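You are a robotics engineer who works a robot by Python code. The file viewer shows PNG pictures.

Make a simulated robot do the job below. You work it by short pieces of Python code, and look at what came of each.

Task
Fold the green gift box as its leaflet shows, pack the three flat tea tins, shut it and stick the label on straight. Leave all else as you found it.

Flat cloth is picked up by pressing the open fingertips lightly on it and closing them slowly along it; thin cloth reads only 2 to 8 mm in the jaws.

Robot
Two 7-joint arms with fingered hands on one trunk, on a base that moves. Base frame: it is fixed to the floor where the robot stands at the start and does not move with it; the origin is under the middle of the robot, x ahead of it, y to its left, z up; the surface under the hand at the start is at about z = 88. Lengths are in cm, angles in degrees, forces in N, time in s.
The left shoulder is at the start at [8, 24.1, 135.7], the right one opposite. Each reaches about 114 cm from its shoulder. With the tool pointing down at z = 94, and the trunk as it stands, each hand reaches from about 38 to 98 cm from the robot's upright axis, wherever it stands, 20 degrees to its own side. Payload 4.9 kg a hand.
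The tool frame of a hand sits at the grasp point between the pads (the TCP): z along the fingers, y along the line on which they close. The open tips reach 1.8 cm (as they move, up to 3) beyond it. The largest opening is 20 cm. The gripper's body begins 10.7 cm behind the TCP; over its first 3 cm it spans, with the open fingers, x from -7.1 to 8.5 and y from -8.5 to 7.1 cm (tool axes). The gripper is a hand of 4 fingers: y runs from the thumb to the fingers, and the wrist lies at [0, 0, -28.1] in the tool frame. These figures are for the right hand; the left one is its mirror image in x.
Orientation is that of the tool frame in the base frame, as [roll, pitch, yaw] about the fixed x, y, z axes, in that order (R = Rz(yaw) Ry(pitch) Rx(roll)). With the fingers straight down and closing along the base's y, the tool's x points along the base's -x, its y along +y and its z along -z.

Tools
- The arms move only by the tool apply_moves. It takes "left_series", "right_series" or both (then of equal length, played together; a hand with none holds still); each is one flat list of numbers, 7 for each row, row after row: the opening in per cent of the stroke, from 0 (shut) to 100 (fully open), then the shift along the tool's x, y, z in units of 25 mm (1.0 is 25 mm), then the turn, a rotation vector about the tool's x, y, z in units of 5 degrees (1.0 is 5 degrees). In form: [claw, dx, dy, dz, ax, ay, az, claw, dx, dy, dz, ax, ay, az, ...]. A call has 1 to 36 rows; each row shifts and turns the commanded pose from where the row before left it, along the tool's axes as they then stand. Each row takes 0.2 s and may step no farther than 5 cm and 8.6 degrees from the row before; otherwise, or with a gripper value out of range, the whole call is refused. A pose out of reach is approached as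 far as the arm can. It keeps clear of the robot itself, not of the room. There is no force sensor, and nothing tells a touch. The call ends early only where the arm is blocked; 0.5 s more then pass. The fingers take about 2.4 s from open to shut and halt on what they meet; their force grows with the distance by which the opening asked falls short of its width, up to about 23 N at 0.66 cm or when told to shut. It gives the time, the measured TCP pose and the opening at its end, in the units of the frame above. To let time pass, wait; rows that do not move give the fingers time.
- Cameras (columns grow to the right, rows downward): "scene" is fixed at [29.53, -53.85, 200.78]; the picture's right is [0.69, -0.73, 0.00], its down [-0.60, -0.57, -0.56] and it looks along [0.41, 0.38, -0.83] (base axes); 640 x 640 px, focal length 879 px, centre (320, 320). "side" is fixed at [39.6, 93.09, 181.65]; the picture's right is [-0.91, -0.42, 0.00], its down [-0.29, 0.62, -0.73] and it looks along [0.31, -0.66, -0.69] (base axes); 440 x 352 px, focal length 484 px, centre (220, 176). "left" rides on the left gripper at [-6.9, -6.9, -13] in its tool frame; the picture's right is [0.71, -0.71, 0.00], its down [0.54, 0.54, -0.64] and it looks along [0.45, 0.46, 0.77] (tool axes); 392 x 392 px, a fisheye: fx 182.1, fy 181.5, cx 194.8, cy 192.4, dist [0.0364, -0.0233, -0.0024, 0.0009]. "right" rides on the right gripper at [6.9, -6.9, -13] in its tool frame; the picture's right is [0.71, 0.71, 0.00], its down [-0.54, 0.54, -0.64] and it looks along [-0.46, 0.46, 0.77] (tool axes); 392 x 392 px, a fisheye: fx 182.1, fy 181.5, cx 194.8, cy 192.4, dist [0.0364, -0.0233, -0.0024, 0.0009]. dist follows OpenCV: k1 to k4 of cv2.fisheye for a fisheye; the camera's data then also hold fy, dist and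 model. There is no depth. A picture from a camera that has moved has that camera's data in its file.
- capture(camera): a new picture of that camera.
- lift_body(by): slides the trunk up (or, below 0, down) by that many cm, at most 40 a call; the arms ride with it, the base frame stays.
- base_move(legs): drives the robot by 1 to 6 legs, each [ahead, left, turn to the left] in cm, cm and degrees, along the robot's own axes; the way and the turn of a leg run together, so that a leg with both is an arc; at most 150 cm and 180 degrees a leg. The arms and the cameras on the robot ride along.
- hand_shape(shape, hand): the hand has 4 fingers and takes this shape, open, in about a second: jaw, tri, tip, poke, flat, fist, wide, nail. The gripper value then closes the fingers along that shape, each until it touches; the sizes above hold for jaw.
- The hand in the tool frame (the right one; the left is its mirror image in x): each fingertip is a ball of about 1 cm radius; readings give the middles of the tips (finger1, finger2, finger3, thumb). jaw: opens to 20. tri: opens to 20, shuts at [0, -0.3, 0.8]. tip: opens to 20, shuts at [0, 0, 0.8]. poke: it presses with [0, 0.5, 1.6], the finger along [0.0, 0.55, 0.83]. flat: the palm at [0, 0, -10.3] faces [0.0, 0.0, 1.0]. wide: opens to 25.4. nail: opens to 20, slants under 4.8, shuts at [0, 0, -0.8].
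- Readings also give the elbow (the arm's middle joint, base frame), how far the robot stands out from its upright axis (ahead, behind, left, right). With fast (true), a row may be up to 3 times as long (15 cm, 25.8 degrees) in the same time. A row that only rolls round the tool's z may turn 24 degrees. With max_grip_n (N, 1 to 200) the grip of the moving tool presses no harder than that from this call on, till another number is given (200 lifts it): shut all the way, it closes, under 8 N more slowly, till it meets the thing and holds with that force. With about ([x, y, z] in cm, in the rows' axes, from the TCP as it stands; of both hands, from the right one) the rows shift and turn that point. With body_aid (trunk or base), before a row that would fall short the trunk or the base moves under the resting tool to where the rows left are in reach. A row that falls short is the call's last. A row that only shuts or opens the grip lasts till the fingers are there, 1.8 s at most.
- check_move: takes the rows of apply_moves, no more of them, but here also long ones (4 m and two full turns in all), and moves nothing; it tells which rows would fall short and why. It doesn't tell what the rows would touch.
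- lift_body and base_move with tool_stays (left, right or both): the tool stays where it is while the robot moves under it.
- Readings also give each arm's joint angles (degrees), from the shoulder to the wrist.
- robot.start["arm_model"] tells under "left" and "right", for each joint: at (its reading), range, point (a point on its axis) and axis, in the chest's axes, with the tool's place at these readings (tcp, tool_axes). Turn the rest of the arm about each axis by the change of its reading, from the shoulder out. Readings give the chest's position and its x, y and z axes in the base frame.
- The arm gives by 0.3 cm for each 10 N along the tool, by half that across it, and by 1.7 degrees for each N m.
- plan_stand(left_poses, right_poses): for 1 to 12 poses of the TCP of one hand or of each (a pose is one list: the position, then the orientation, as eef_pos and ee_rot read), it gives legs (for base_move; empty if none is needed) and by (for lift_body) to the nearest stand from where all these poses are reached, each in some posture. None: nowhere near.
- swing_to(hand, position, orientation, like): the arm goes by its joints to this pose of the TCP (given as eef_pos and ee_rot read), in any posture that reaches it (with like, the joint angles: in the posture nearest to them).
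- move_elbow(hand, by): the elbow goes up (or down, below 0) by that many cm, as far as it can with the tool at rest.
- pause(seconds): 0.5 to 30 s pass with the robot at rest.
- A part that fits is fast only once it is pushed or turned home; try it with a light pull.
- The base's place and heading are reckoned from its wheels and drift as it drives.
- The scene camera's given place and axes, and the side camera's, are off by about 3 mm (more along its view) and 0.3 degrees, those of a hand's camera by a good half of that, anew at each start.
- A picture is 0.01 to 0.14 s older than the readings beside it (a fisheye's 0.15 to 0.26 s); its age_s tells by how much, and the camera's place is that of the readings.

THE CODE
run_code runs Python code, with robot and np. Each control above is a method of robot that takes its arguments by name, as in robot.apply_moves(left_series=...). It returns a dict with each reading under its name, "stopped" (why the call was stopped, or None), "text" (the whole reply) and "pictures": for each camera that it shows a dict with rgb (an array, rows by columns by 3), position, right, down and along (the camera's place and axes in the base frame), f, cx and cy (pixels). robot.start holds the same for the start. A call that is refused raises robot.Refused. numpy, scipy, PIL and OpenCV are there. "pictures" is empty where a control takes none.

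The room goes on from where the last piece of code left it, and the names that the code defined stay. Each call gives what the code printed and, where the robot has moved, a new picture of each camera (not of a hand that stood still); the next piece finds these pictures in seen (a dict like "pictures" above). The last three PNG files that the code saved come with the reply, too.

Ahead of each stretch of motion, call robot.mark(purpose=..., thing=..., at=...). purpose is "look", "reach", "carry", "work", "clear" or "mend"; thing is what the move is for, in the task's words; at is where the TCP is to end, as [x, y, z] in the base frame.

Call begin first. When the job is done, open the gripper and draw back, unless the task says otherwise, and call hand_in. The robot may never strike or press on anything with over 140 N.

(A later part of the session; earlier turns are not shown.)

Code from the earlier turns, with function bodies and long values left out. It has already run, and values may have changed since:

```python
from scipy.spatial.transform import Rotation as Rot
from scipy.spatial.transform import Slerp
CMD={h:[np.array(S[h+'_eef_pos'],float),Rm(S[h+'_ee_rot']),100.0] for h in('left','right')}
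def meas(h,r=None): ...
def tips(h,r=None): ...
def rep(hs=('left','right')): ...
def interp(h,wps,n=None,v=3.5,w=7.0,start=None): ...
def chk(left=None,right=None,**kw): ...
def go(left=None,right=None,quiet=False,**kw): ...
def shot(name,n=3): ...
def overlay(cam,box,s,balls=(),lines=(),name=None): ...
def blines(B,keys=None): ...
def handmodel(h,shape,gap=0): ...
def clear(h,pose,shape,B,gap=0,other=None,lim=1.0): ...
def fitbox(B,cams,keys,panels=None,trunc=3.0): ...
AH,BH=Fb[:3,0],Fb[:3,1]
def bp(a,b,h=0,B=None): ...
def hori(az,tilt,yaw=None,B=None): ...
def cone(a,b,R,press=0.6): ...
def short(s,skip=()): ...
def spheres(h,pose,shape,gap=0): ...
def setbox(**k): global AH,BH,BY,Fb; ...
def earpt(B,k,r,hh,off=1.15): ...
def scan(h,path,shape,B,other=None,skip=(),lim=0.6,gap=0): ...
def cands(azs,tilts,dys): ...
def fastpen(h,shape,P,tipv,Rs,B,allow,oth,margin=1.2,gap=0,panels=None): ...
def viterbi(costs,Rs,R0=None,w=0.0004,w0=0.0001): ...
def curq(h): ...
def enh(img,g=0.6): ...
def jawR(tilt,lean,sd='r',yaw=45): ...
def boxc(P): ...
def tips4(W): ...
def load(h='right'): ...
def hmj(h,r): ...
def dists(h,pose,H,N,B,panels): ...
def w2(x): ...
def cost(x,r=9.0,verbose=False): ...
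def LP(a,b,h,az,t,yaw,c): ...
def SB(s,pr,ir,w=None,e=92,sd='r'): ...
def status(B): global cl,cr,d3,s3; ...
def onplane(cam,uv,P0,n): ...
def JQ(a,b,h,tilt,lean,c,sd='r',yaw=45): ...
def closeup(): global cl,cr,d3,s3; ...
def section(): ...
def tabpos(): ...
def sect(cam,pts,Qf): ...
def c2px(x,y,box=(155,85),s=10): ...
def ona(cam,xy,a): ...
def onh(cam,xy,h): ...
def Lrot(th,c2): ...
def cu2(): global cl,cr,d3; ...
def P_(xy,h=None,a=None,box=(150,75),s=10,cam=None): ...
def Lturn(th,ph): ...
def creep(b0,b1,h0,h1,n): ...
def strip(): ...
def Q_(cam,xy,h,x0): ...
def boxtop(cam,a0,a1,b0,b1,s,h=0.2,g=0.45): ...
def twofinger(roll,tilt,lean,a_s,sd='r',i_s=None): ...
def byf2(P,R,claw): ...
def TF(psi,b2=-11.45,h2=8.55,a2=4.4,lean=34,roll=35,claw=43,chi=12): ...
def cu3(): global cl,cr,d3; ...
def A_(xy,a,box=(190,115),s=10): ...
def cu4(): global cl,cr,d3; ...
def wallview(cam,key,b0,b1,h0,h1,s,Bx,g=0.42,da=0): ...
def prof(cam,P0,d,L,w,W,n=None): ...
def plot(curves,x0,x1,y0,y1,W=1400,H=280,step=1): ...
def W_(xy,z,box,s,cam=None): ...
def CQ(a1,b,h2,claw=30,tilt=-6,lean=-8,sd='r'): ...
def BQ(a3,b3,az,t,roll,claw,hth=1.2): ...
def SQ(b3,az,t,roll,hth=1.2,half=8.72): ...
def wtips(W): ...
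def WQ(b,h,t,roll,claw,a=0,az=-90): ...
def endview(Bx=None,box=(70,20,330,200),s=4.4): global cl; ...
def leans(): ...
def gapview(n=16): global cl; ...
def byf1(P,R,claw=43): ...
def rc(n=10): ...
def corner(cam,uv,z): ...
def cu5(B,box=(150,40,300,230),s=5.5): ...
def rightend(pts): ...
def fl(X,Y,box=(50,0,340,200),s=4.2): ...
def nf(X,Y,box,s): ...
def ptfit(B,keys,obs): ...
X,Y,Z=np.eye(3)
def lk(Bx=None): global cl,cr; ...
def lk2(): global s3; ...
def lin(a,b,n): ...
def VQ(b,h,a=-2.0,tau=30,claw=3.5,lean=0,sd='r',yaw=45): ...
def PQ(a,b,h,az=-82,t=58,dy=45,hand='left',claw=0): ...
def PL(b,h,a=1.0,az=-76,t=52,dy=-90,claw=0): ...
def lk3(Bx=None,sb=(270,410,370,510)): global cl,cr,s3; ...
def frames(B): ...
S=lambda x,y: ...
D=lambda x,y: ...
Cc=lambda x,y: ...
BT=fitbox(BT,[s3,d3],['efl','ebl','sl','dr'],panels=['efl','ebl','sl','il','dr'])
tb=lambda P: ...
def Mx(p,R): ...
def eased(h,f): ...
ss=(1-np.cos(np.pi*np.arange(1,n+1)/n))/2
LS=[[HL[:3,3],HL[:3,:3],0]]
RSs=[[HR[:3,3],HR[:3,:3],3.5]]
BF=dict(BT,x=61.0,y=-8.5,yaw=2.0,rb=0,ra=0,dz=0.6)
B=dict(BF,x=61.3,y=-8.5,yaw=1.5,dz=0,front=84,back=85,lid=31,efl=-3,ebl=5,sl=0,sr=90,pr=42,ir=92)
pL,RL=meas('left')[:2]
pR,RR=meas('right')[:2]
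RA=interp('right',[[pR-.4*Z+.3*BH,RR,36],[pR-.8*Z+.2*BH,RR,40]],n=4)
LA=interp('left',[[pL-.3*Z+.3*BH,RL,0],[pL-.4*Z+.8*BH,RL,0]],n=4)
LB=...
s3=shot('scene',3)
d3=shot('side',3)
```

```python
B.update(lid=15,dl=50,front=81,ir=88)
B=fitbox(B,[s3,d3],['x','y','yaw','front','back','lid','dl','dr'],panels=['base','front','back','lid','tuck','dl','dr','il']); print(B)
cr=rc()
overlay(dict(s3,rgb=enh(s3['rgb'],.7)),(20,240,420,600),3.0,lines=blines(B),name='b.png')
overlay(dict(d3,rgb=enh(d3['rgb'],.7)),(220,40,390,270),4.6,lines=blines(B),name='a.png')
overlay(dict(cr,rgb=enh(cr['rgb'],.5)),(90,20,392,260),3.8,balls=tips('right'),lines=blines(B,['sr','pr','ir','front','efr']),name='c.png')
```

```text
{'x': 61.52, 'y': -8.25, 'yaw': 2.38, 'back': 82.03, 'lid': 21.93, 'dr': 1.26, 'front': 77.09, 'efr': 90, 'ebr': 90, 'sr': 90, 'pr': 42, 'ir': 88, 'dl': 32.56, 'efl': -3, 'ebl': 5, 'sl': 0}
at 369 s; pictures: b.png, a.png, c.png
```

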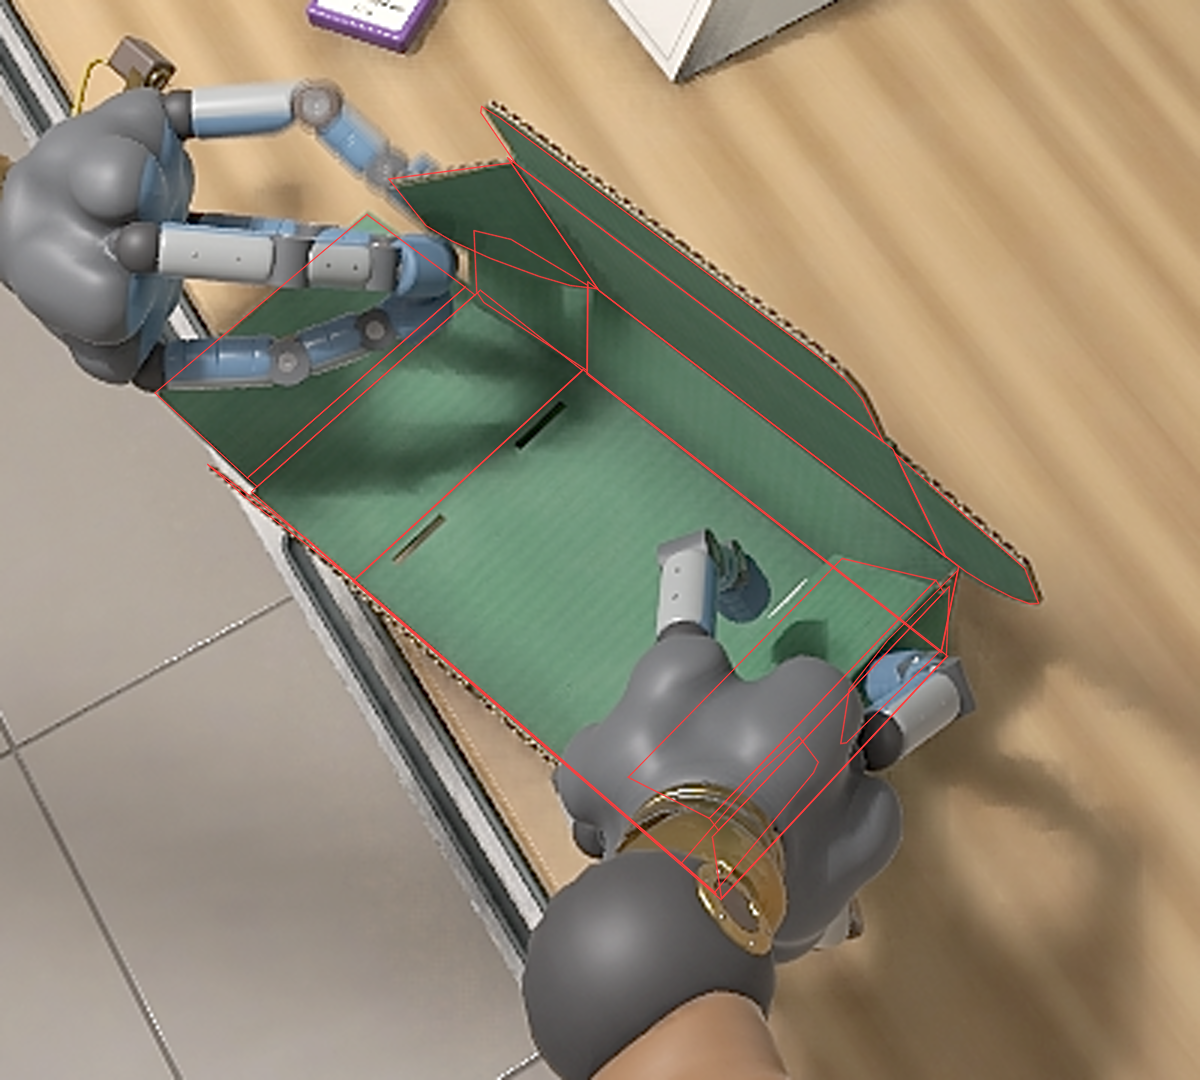

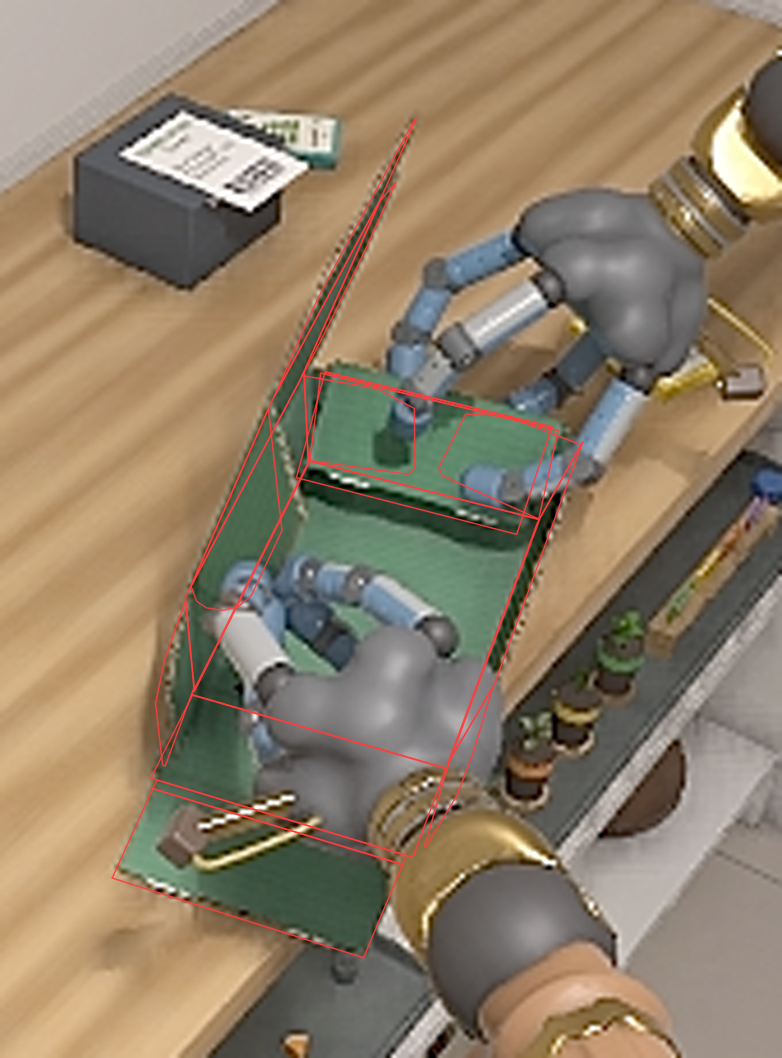

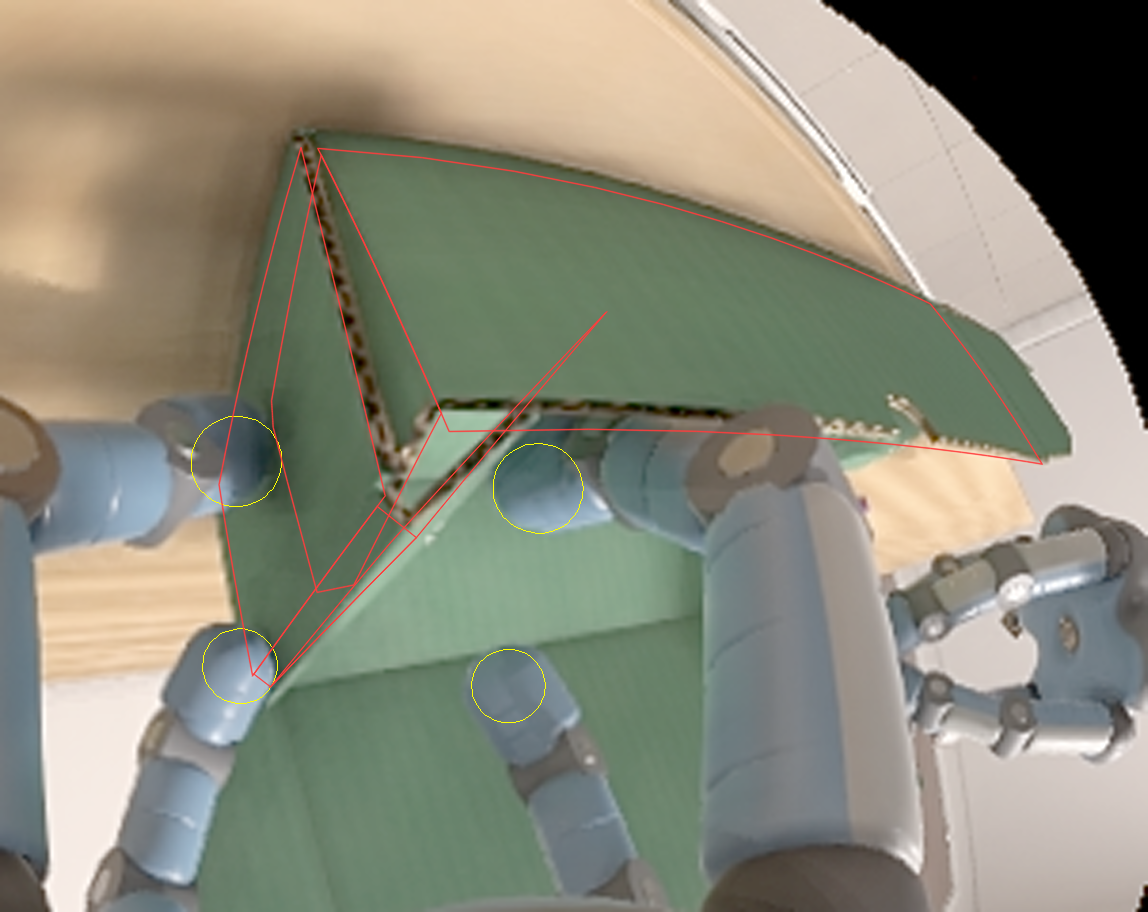

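```python
setbox(x=61.4,y=-8.25,yaw=2.3)
p,R,c=CMD['right']
RA=interp('right',[[p+1.3*Z-0.5*BH+0.3*AH,R,41],[p+3.2*Z-0.9*BH+0.5*AH,R,45],[p+7.2*Z-1.2*BH,R,45]],n=8)
go(right=RA,left=[CMD['left']],max_grip_n=200)
s3=shot('scene',6); d3=shot('side',6); cr=rc()
B.update(front=83,back=83)
B=fitbox(B,[s3,d3],['x','y','yaw','front','back','lid','dl','dr'],panels=['base','front','back','lid','tuck','dl','dr','il']); print(B)
overlay(dict(s3,rgb=enh(s3['rgb'],.7)),(20,240,420,600),3.0,lines=blines(B),name='b.png')
overlay(dict(d3,rgb=enh(d3['rgb'],.7)),(220,40,390,270),4.6,lines=blines(B),name='a.png')
overlay(dict(cr,rgb=enh(cr['rgb'],.5)),(90,0,392,240),3.8,balls=tips('right'),lines=blines(B,['sr','pr','ir','front','efr']),name='c.png')
```

```text
t 371.7 stopped None
left wide p [ 62.79   7.64 100.34] err [-0.16  0.02  0.11] rerr [ 0.08 -0.06  0.  ] gap 0.0 q [74.6, 59.3, -129.7, 112.1, -100.3, -12.3, 19.6] elb [20.91, 58.88, 120.61]
   tips tool [[-0.56, -0.09, 0.83], [0.02, 1.12, 1.17], [0.54, -0.06, 0.86], [-0.02, -1.07, 0.9]]
   tips base [[63.59, 7.32, 99.82], [62.79, 6.24, 99.52], [63.18, 6.76, 100.68], [64.09, 7.46, 100.82]]
right jaw p [ 60.79 -19.05 102.59] err [-0.07  0.02  0.07] rerr [ 0.25  0.19 -0.17] gap 8.97 q [72.1, 79.0, -120.2, 131.3, 27.5, -41.7, 22.9] elb [24.71, -64.22, 134.86]
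   tips tool [[5.46, 0.02, 0.93], [0.03, 5.39, 0.85], [-5.46, -0.01, 0.82], [-0.01, -5.47, 0.8]]
   tips base [[57.11, -15.68, 100.18], [62.72, -14.71, 105.27], [65.47, -21.74, 103.74], [59.76, -22.8, 98.66]]
{'x': 61.28, 'y': -9.27, 'yaw': 1.7, 'back': 77.1, 'lid': 23.91, 'dr': -2.88, 'front': 77.64, 'efr': 90, 'ebr': 90, 'sr': 90, 'pr': 42, 'ir': 88, 'dl': 45.81, 'efl': -3, 'ebl': 5, 'sl': 0}
at 372 s; pictures: scene, right, left, side, b.png, a.png, c.png
```

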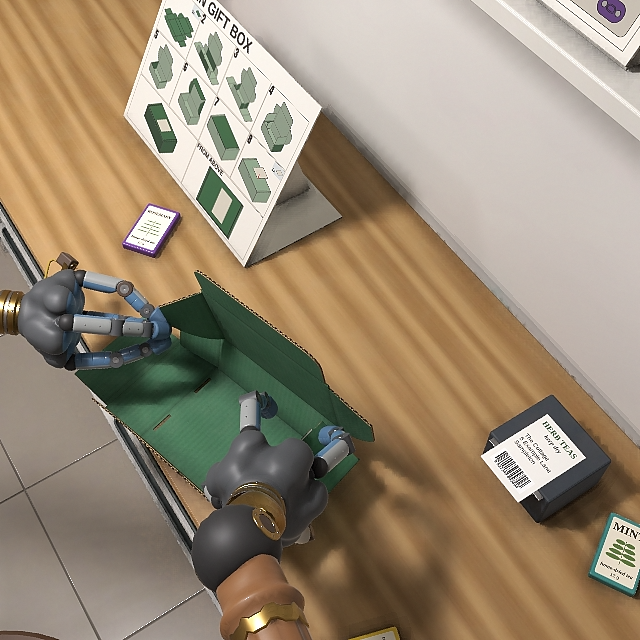

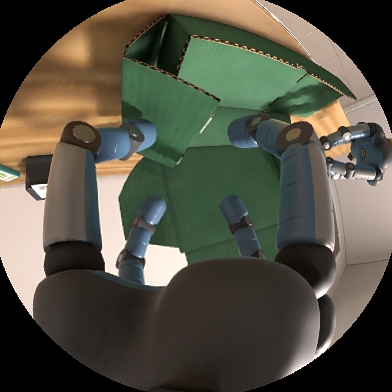

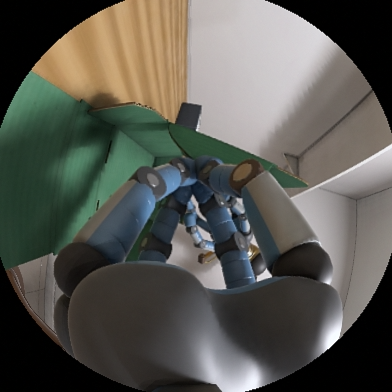

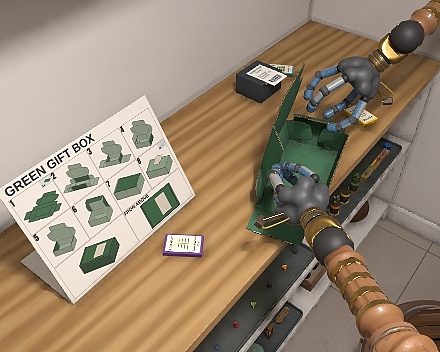

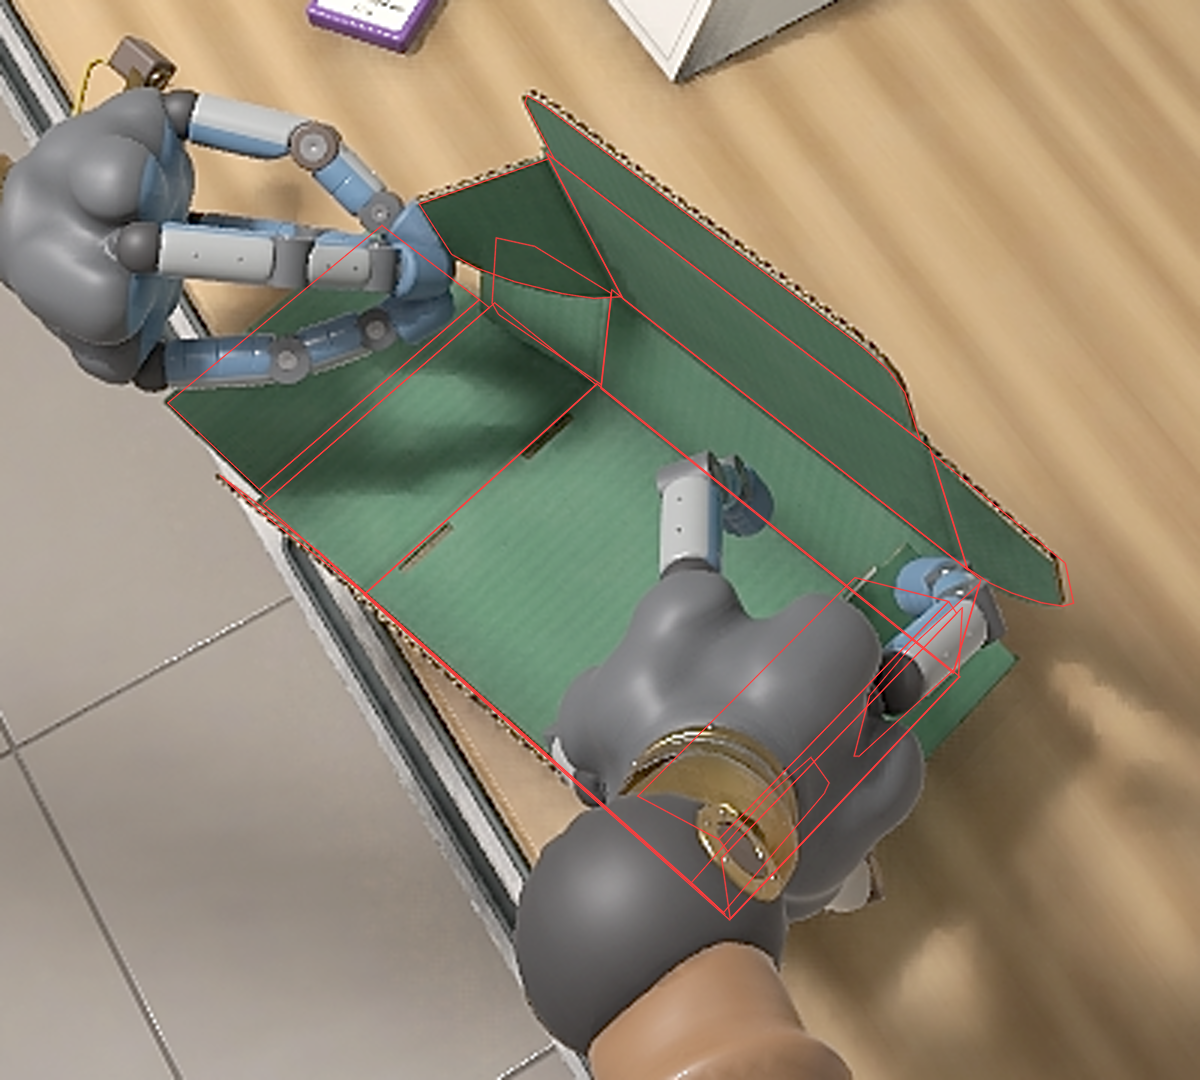

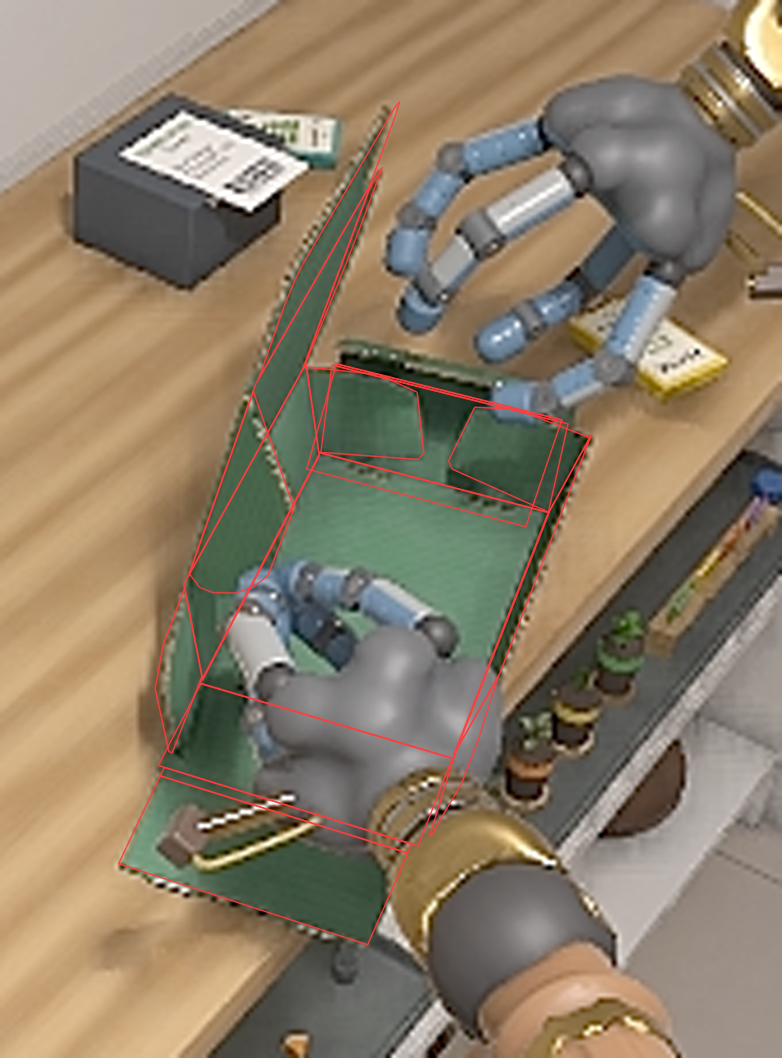

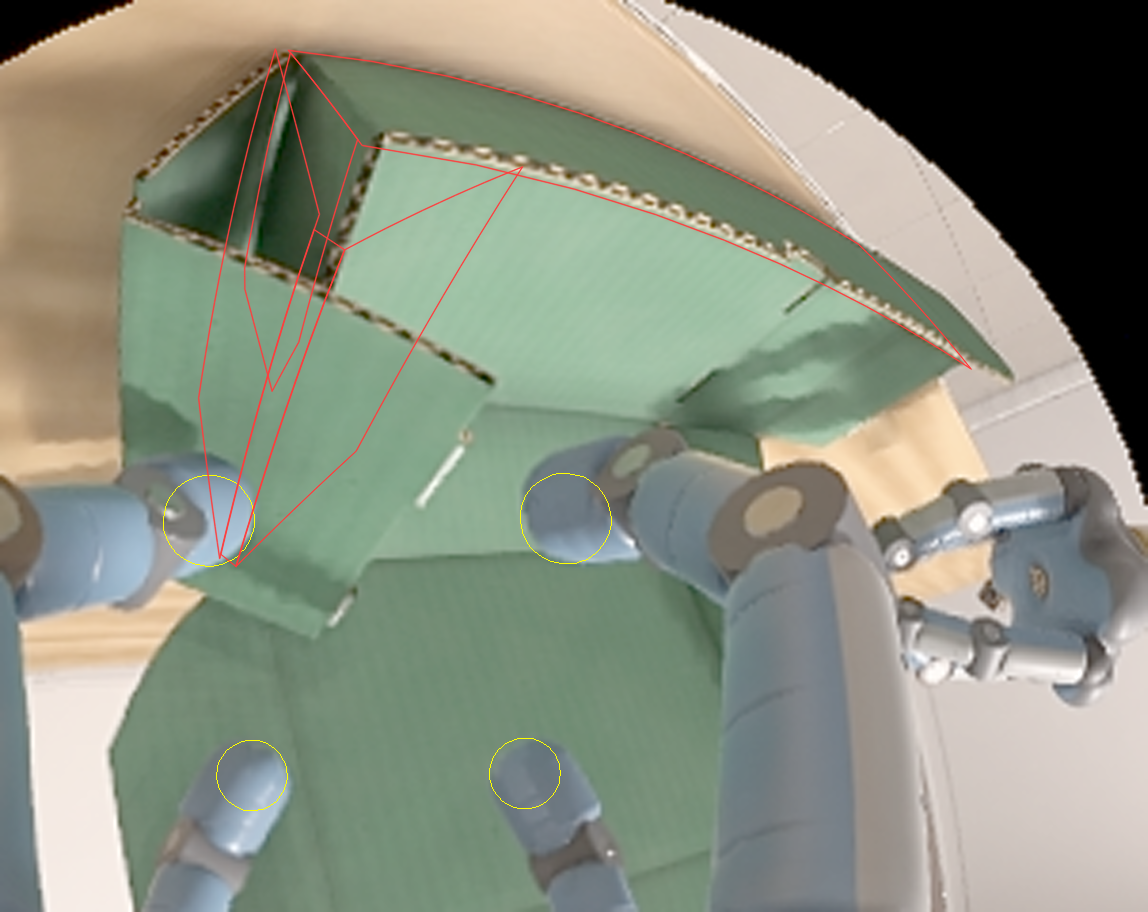

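```python
bc=(90,0,392,240)
obs=[(cr,'sr',[7.28,-7.68,0],nf(140,180,bc,3.8)),(cr,'ir',[0,-7.3,0],nf(128,212,bc,3.8)),(cr,'ir',[7.08,-7.1,0],nf(495,382,bc,3.8)),(cr,'ir',[7.08,7.1,0],nf(318,638,bc,3.8)),
 (s3,'ir',[7.08,7.1,0],nf(908,545,(20,240),3)),(s3,'ir',[0,7.3,0],nf(1005,642,(20,240),3)),(cr,'front',[7.35,11.55,0],nf(385,137,bc,3.8))]
B=ptfit(dict(B,sr=58,pr=35,ir=72),['sr','pr','ir','front'],obs)
B=fitbox(B,[s3,d3],['efl','ebl'],panels=['efl','ebl']); print(B); setbox(x=B['x'],y=B['y'],yaw=B['yaw'])
H,N=handmodel('left','jaw',0); print([(n,h.round(1).tolist()) for n,h in zip(N,H) if not n.startswith(('f1','f3','th'))])
print(boxc(tips('right')).round(1),boxc(tips('left')).round(1))
overlay(dict(cr,rgb=enh(cr['rgb'],.5)),bc,3.8,balls=tips('right'),lines=blines(B,['sr','pr','ir','front','efr']),name='c.png')
```

```text
{'sr': 64.53, 'pr': 10.09, 'ir': 75.96, 'front': 76.25} [[-0.4, 1.9], [-0.5, 3.8], [1.2, 1.0], [-0.9, -1.2], [-1.0, -1.3], [3.0, 5.7], [-5.4, -0.3]]
{'x': 61.28, 'y': -9.27, 'yaw': 1.7, 'back': 77.1, 'lid': 23.91, 'dr': -2.88, 'front': 76.25, 'efr': 90, 'ebr': 90, 'sr': 64.53, 'pr': 10.09, 'ir': 75.96, 'dl': 45.81, 'efl': 2.68, 'ebl': 11.6, 'sl': 0}
[('f2', [0.0, 5.3, -9.9, 1.2]), ('f2', [0.0, 5.1, -9.0, 1.2]), ('f2', [0.0, 4.9, -8.2, 1.2]), ('f2', [0.0, 4.6, -7.4, 1.2]), ('f2', [0.0, 4.4, -6.5, 1.2]), ('f2', [0.0, 4.2, -5.7, 1.2]), ('f2', [0.0, 4.0, -4.9, 1.2]), ('f2', [0.0, 3.5, -4.2, 1.2]), ('f2', [0.0, 3.0, -3.6, 1.2]), ('f2', [0.0, 2.6, -2.9, 1.2]), ('f2', [0.0, 2.1, -2.3, 1.2]), ('f2', [0.0, 1.6, -1.6, 1.2]), ('f2_tip', [0.0, 1.4, -0.8, 1.0]), ('f2_tip', [0.0, 1.2, 0.0, 1.0]), ('f2_tip', [0.0, 1.0, 0.8, 1.0]), ('body', [5.3, 0.0, -12.5, 2.3]), ('body', [5.3, 0.0, -14.5, 2.3]), ('body', [4.6, 2.6, -12.5, 2.3]), ('body', [4.6, 2.6, -14.5, 2.3]),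 ('body', [2.7, 4.6, -12.5, 2.3]), ('body', [2.7, 4.6, -14.5, 2.3]), ('body', [0.0, 5.3, -12.5, 2.3]), ('body', [0.0, 5.3, -14.5, 2.3]), ('body', [-2.6, 4.6, -12.5, 2.3]), ('body', [-2.6, 4.6, -14.5, 2.3]), ('body', [-4.6, 2.6, -12.5, 2.3]), ('body', [-4.6, 2.6, -14.5, 2.3]), ('body', [-5.3, 0.0, -12.5, 2.3]), ('body', [-5.3, 0.0, -14.5, 2.3]), ('body', [-4.6, -2.7, -12.5, 2.3]), ('body', [-4.6, -2.7, -14.5, 2.3]), ('body', [-2.7, -4.6, -12.5, 2.3]), ('body', [-2.7, -4.6, -14.5, 2.3]), ('body', [-0.0, -5.3, -12.5, 2.3]), ('body', [-0.0, -5.3, -14.5, 2.3]), ('body', [2.7, -4.6, -12.5, 2.3]), ('body', [2.7, -4.6, -14.5, 2.3]), ('body', [4.6, -2.7, -12.5, 2.3]), ('body', [4.6, -2.7, -14.5, 2.3]), ('neck', [0.0, 0.0, -12.9, 3.6]), ('neck', [0.0, 0.0, -13.7, 3.6]), ('neck', [0.0, 0.0, -14.6, 3.6]), ('neck', [0.0, 0.0, -15.4, 3.6]), ('neck', [0.0, 0.0, -16.3, 3.6]), ('neck', [0.0, 0.0, -17.1, 3.6]), ('neck', [0.0, 0.0, -18.0, 3.6]), ('neck', [0.0, 0.0, -18.9, 3.6]), ('neck', [0.0, 0.0, -19.7, 3.6]), ('neck', [0.0, 0.0, -20.6, 3.6]), ('neck', [0.0, 0.0, -21.4, 3.6]), ('neck', [0.0, 0.0, -22.3, 3.6]), ('neck', [0.0, 0.0, -23.1, 3.6]), ('neck', [0.0, 0.0, -24.0, 3.6]), ('wrist', [0.0, 0.0, -28.1, 5.3]), ('cam', [-7.2, -7.2, -13.6, 1.7]), ('cam', [-3.6, -3.6, -16.6, 0.9]), ('cam', [-4.1, -4.1, -16.3, 0.9]), ('cam', [-4.7, -4.7, -15.9, 0.9]), ('cam', [-5.3, -5.3, -15.6, 0.9]), ('cam', [-5.9, -5.9, -15.2, 0.9]), ('cam', [-6.4, -6.4, -14.9, 0.9]), ('cam', [-7.0, -7.0, -14.5, 0.9])]
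[[ -4.4  -6.3  12.1]
 [  1.3  -5.5  17.2]
 [  3.8 -12.6  15.6]
 [ -1.9 -13.5  10.6]] [[ 2.8 16.5 11.7]
 [ 2.  15.5 11.4]
 [ 2.4 16.  12.6]
 [ 3.3 16.6 12.7]]
at 372 s; pictures: c.png
```

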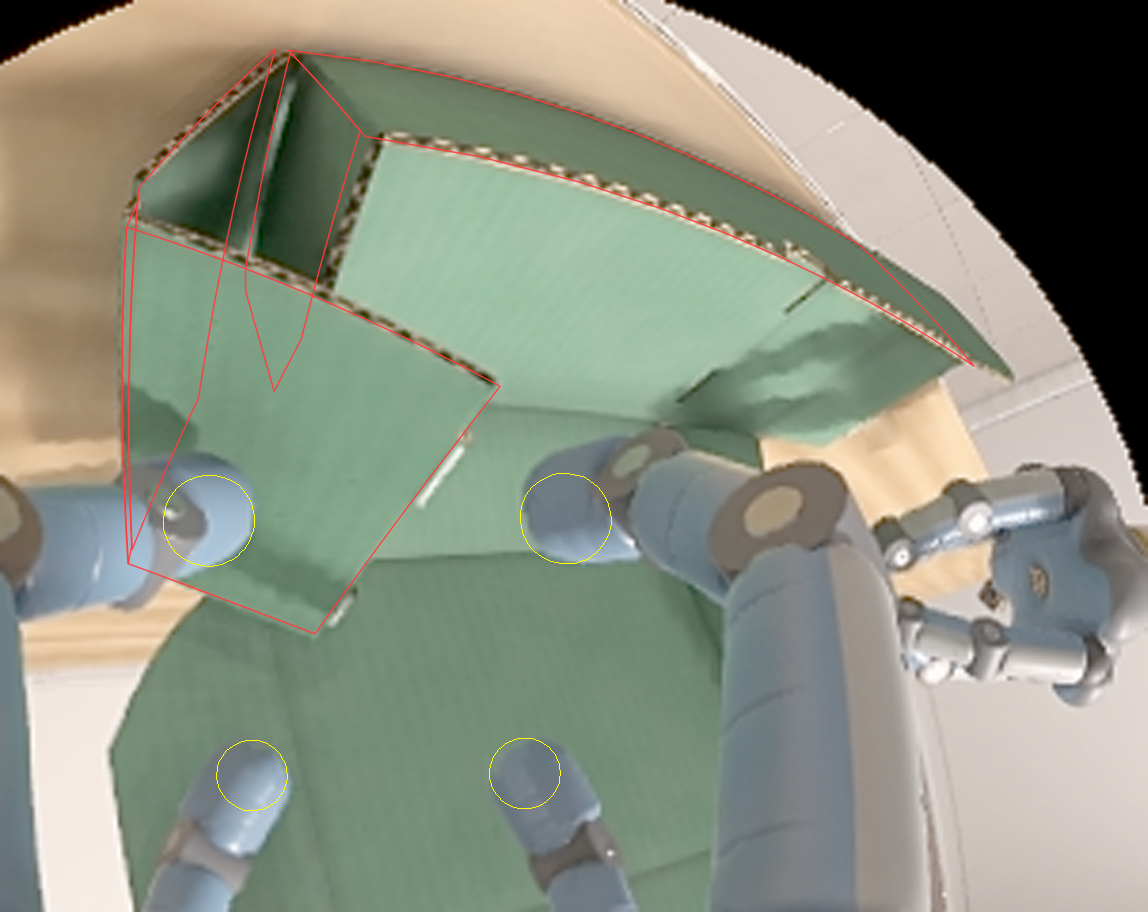

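```python
B.update(pr=22,ir=64,front=77,back=77)
T0=np.array([[.95,0,.9],[0,.95,.9],[-.95,0,.9],[0,-.95,.9]])
def conepose(Bx,k,r,hh,R,off=1.05):
    n=frames(Bx)[k][:3,2]; T4=T0@R.T; c=R@np.array([0,0,.9]); ex=((T4-c)@n).max()
    return [earpt(Bx,k,r,hh,off+ex)-c,R,0]
RPIN=cone(0.3,-1.5,jawR(-4,12,'r',45),press=0.7)
for Bx in(B,dict(B,front=91,back=91)): print(clear('right',RPIN,'jaw',Bx,gap=0,lim=0.8))
oth=[spheres('right',RPIN,'jaw',0)]
TIPS=['f1_tip','f2_tip','f3_tip','th_tip']
def plan_ear(k,wk,sch,azs,tilts,dys,hh,R0,Bb,w=0.0004,w0=0.0001):
    C,Rs=cands(azs,tilts,dys); costs=[]; Bs=[]
    for e,wv,r in sch:
        Bx=dict(Bb,**{k:e,wk:wv}); Bs.append(Bx)
        costs.append(fastpen('left','jaw',earpt(Bx,k,r,hh,1.7),(0,0,.9),Rs,Bx,[(t,k) for t in TIPS],oth,margin=0.9,panels=['front','back','lid','tuck','dl','efl','ebl','sl','il','base']))
    idx=viterbi(costs,Rs,R0,w,w0)
    for s,i,c in zip(sch,idx,costs): print(s,C[i],round(c[i],2))
    return [C[i] for i in idx],Bs
schF=[(0,77,5.6),(25,86,5.6),(50,90,5.5),(80,89,5.4),(110,82,5.3),(137,76,5.2)]
OF,BsF=plan_ear('efl','front',schF,range(-110,1,15),range(20,66,9),range(-135,1,15),4.2,CMD['left'][1],B)
schB=[(10,77,6.2),(30,86,6.0),(55,90,5.9),(80,89,5.7),(110,82,5.5),(137,76,5.3)]
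OB,BsB=plan_ear('ebl','back',schB,range(-140,-39,12),range(35,81,9),range(-135,1,15),3.6,CMD['left'][1],dict(B,efl=80))
```

```text
f1_tip/base:-0.6 f2_tip/base:-0.3 f3_tip/base:-0.2 th_tip/base:-0.5 f1_tip/table:-0.4 f2_tip/table:-0.1 f3_tip/table:0.0 th_tip/table:-0.3
f1_tip/base:-0.6 f2_tip/base:-0.3 f3_tip/base:-0.2 th_tip/base:-0.5 body/lid:-1.5 neck/tuck:0.1 wrist/tuck:-0.9 f1_tip/table:-0.4 f2_tip/table:-0.1 f3_tip/table:0.0 th_tip/table:-0.3
(0, 77, 5.6) (-35, 65, -135) 0.0
(25, 86, 5.6) (-50, 65, -135) 0.0
(50, 90, 5.5) (-50, 65, -135) 0.0
(80, 89, 5.4) (-50, 65, -135) 0.0
(110, 82, 5.3) (-65, 65, -135) 0.0
(137, 76, 5.2) (-80, 65, -135) 0.01
(10, 77, 6.2) (-116, 62, -90) 0.02
(30, 86, 6.0) (-104, 62, -105) 0.0
(55, 90, 5.9) (-104, 62, -105) 0.0
(80, 89, 5.7) (-92, 62, -105) 0.0
(110, 82, 5.5) (-80, 62, -105) 0.13
(137, 76, 5.3) (-44, 53, -105) 0.43
at 372 s; pictures: none, as the robot has not moved
```

```python
RPIN=cone(0.5,-1.5,jawR(0,20,'r',45),press=0.7)
for Bx in(B,dict(B,front=91,back=91)): print(short(clear('right',RPIN,'jaw',Bx,gap=0,lim=0.8),['_tip/']))
p,R,c=CMD['right']; Rp=RPIN[1]
RA=interp('right',[[p+3.5*Z+0.5*BH-0.7*AH,R,42],[bp(-1.5,-3,16.5),Slerp([0,1],Rot.from_matrix([R,Rp]))(0.6).as_matrix(),10],[RPIN[0]+8*Z-0.8*AH,Rp,0],[RPIN[0]+1.5*Z,Rp,0],RPIN],n=17)
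scan('right',RA,'jaw',B,gap=None,lim=0.5,skip=['_tip/base','_tip/table'])
def sweep(k,wk,sch,O,hh,Bb,n):
    es=[s[0] for s in sch]; out=[]; Bs=[]
    for e in np.linspace(es[0],es[-1],n):
        f=lambda v:float(np.interp(e,es,v)); Bx=dict(Bb,**{k:e,wk:f([s[1] for s in sch])}); az,t,dy=[f([o[i] for o in O]) for i in range(3)]
        out.append(conepose(Bx,k,f([s[2] for s in sch]),hh,hori(az,t,az+dy))); Bs.append(Bx)
    return out,Bs
schF=[(-12,77,5.7),(25,85,5.6),(50,89,5.5),(80,88,5.4),(110,82,5.3),(139,76,5.2)]
OF=[(-42,60,-110),(-46,60,-110),(-52,60,-110),(-58,60,-110),(-68,62,-110),(-78,64,-110)]
SF,BsF=sweep('efl','front',schF,OF,4.2,B,15)
scan('left',SF,'jaw',BsF,other=('right',RPIN,'jaw',0),lim=0.5,skip=['_tip/efl'])
p,R,c=CMD['left']
LA=interp('left',[[p-5*AH+2.5*BH+0.5*Z,Slerp([0,1],Rot.from_matrix([R,SF[0][1]]))(0.4).as_matrix(),0],[SF[0][0]+6.5*Z-0.5*AH+0.5*BH,SF[0][1],0],[SF[0][0]-0.3*AH,SF[0][1],0]],n=17)
scan('left',LA,'jaw',B,lim=0.5)
r=chk(LA+SF,RA)
```

```text
body/ir:0.7
f1/front:0.6 th/front:0.6 body/lid:0.3 body/ir:0.7
0 [48.6  7.6 92. ] th/efl:0.4
14 [56.8  0.2 93.7] f2/front:0.4 f2/efl:0.4
every row is in reach
left fingertips at the last pose, as now bent (base frame): [[57.0, -0.3, 93.0], [55.8, -0.9, 93.0], [56.7, -0.8, 94.0], [57.9, -0.6, 93.7]]
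right fingertips at the last pose, as now bent (base frame): [[58.0, -6.9, 87.7], [65.2, -6.7, 90.4], [65.5, -14.4, 90.4], [58.2, -14.6, 87.7]]
at 372 s; pictures: scene, side
```

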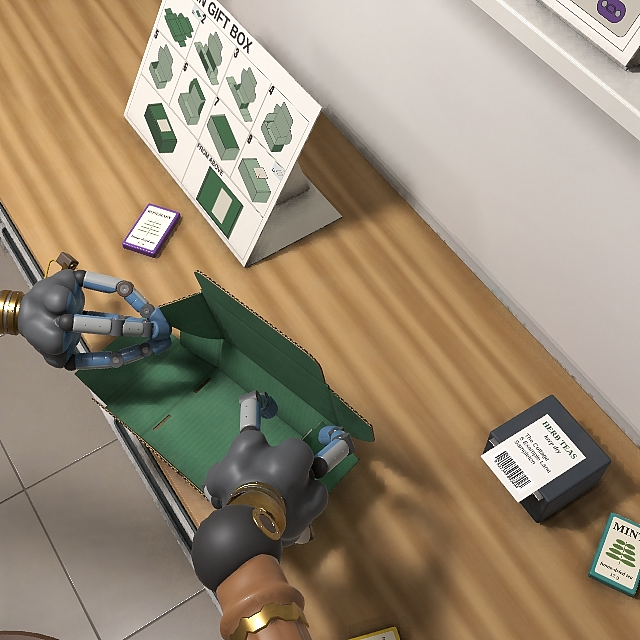

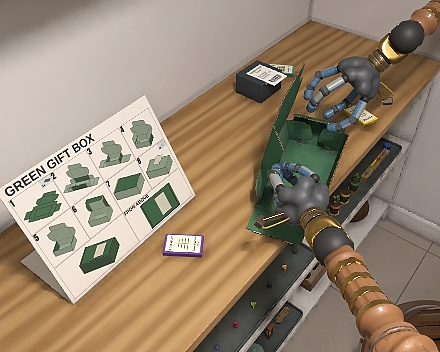

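```python
robot.mark(purpose='reach',thing='front left ear of the gift box',at=LA[-1][0].round(1).tolist())
go(LA,RA)
def look(keys=None,panels=None,sb=(20,240,420,600),db=(220,40,390,270)):
    global s3,d3,B
    s3=shot('scene',5); d3=shot('side',5)
    if keys:
        B=fitbox(B,[s3,d3],keys,panels=panels); print({k:B[k] for k in keys})
    overlay(dict(s3,rgb=enh(s3['rgb'],.7)),sb,1150/(sb[2]-sb[0]),lines=blines(B),name='b.png')
    overlay(dict(d3,rgb=enh(d3['rgb'],.7)),db,1000/(db[3]-db[1]),lines=blines(B),name='a.png')
look(['x','y','yaw','back','lid','dl','efl','ebl'],['base','front','back','lid','tuck','dl','dr','il','efl','ebl'])
```

```text
t 376.4 stopped None
left wide p [48.29  7.51 92.04] err [-0.   -0.09  0.08] rerr [ 0.27  0.03 -0.2 ] gap 0.0 q [82.0, 58.8, -146.7, 128.4, -26.6, -33.2, -42.7] elb [15.18, 59.91, 119.72]
   tips tool [[-0.56, -0.09, 0.83], [0.02, 1.12, 1.17], [0.54, -0.06, 0.86], [-0.02, -1.07, 0.9]]
   tips base [[48.83, 7.42, 91.2], [48.23, 6.17, 91.13], [48.97, 6.76, 92.06], [49.67, 7.66, 91.89]]
right jaw p [ 61.28 -10.58  90.53] err [-0.24  0.18  0.85] rerr [ 0.11 -0.12  0.02] gap 0.01 q [41.3, 72.1, -117.4, 114.1, 40.5, -71.4, 40.9] elb [42.1, -48.97, 130.54]
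   tips tool [[0.99, 0.12, 0.87], [0.01, 0.97, 0.85], [-0.96, 0.12, 1.04], [-0.04, -0.66, 0.89]]
   tips base [[60.98, -9.8, 89.5], [62.19, -9.86, 89.97], [62.37, -11.14, 89.82], [61.19, -11.08, 89.54]]
{'x': 61.24, 'y': -9.12, 'yaw': 1.65, 'back': 73.63, 'lid': 23.81, 'dl': 43.4, 'efl': -0.85, 'ebl': 11.28}
at 376 s; pictures: scene, right, left, side, b.png, a.png
```

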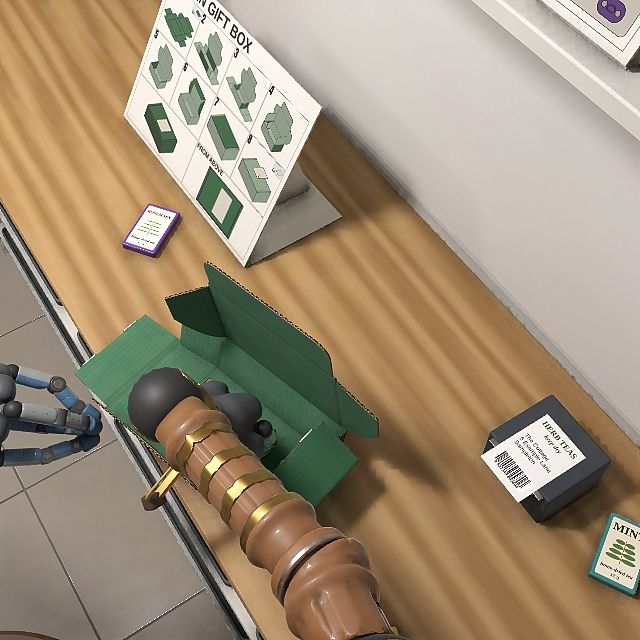

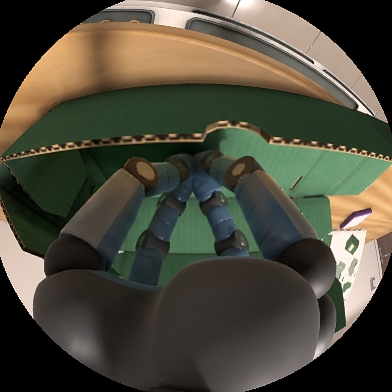

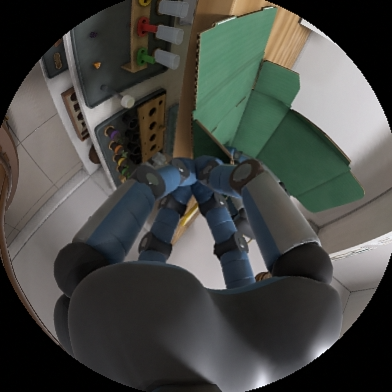

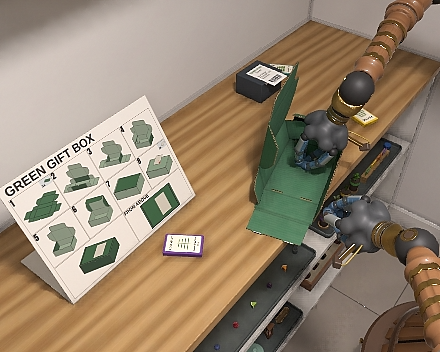

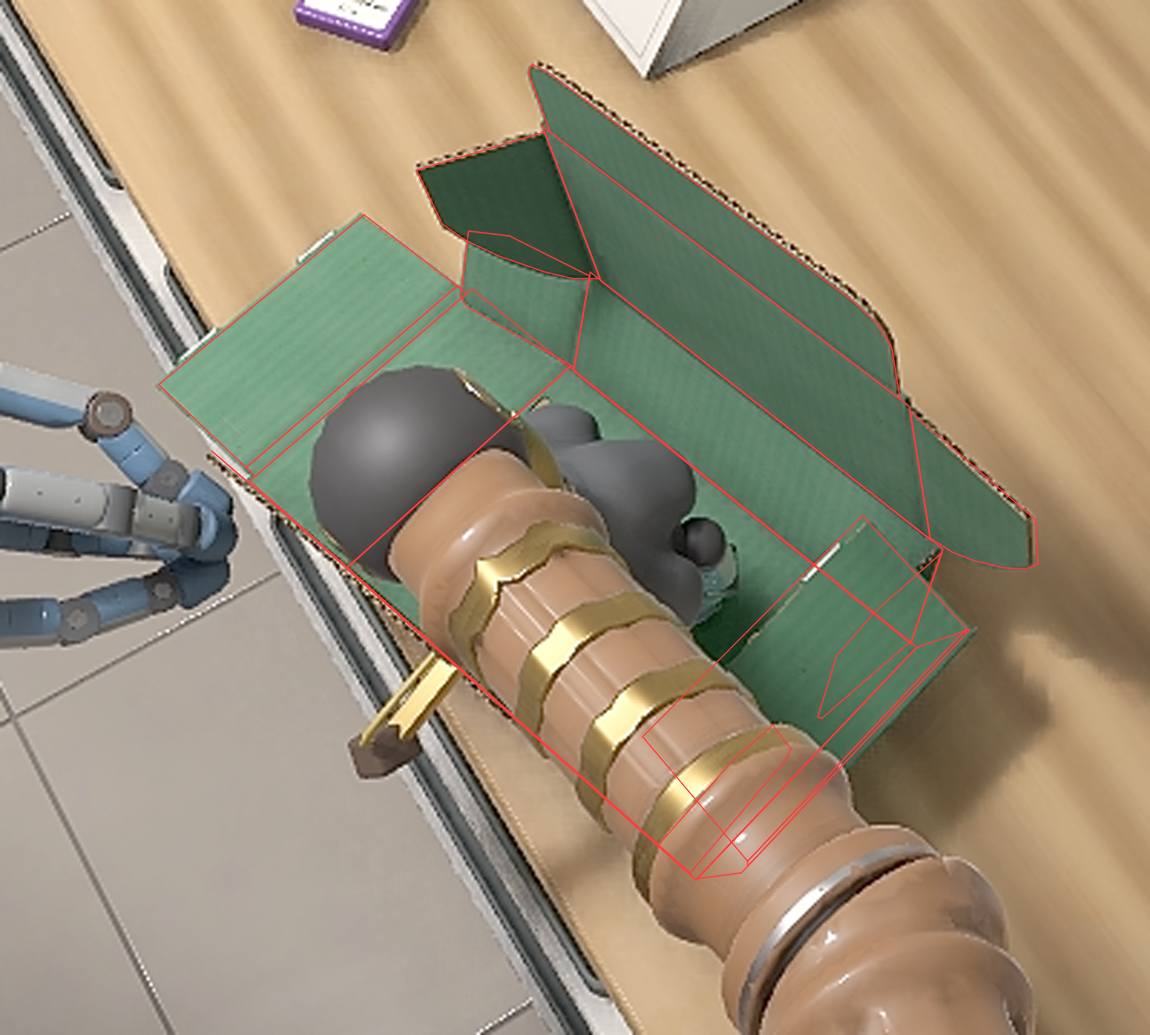

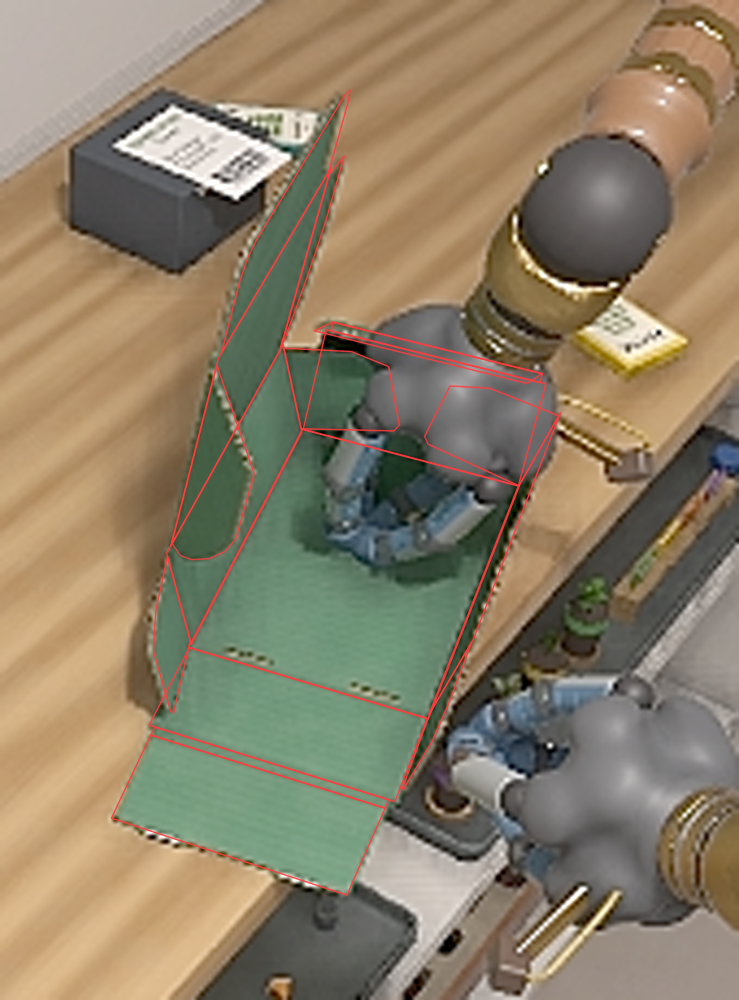

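```python
setbox(x=B['x'],y=B['y'],yaw=B['yaw'])
robot.mark(purpose='work',thing='front left ear of the gift box',at=SF[-1][0].round(1).tolist())
go(left=SF[1:]+[SF[-1]]*2)
B.update(efl=139,front=76); look(['efl','front'],['efl','front'])
```

```text
t 380.4 stopped None
left wide p [56.7  -0.04 93.83] err [-0.06 -0.23  0.11] rerr [ 0.05 -0.18  0.22] gap 0.0 q [54.9, 70.2, -129.8, 107.0, -17.3, 7.3, -41.2] elb [34.43, 56.14, 127.8]
   tips tool [[-0.56, -0.09, 0.83], [0.02, 1.12, 1.17], [0.54, -0.06, 0.86], [-0.02, -1.07, 0.9]]
   tips base [[57.1, -0.49, 93.02], [55.89, -1.16, 92.99], [56.82, -1.05, 93.93], [57.91, -0.73, 93.75]]
{'efl': 182.95, 'front': 64.82}
at 380 s; pictures: scene, left, side, b.png, a.png
```

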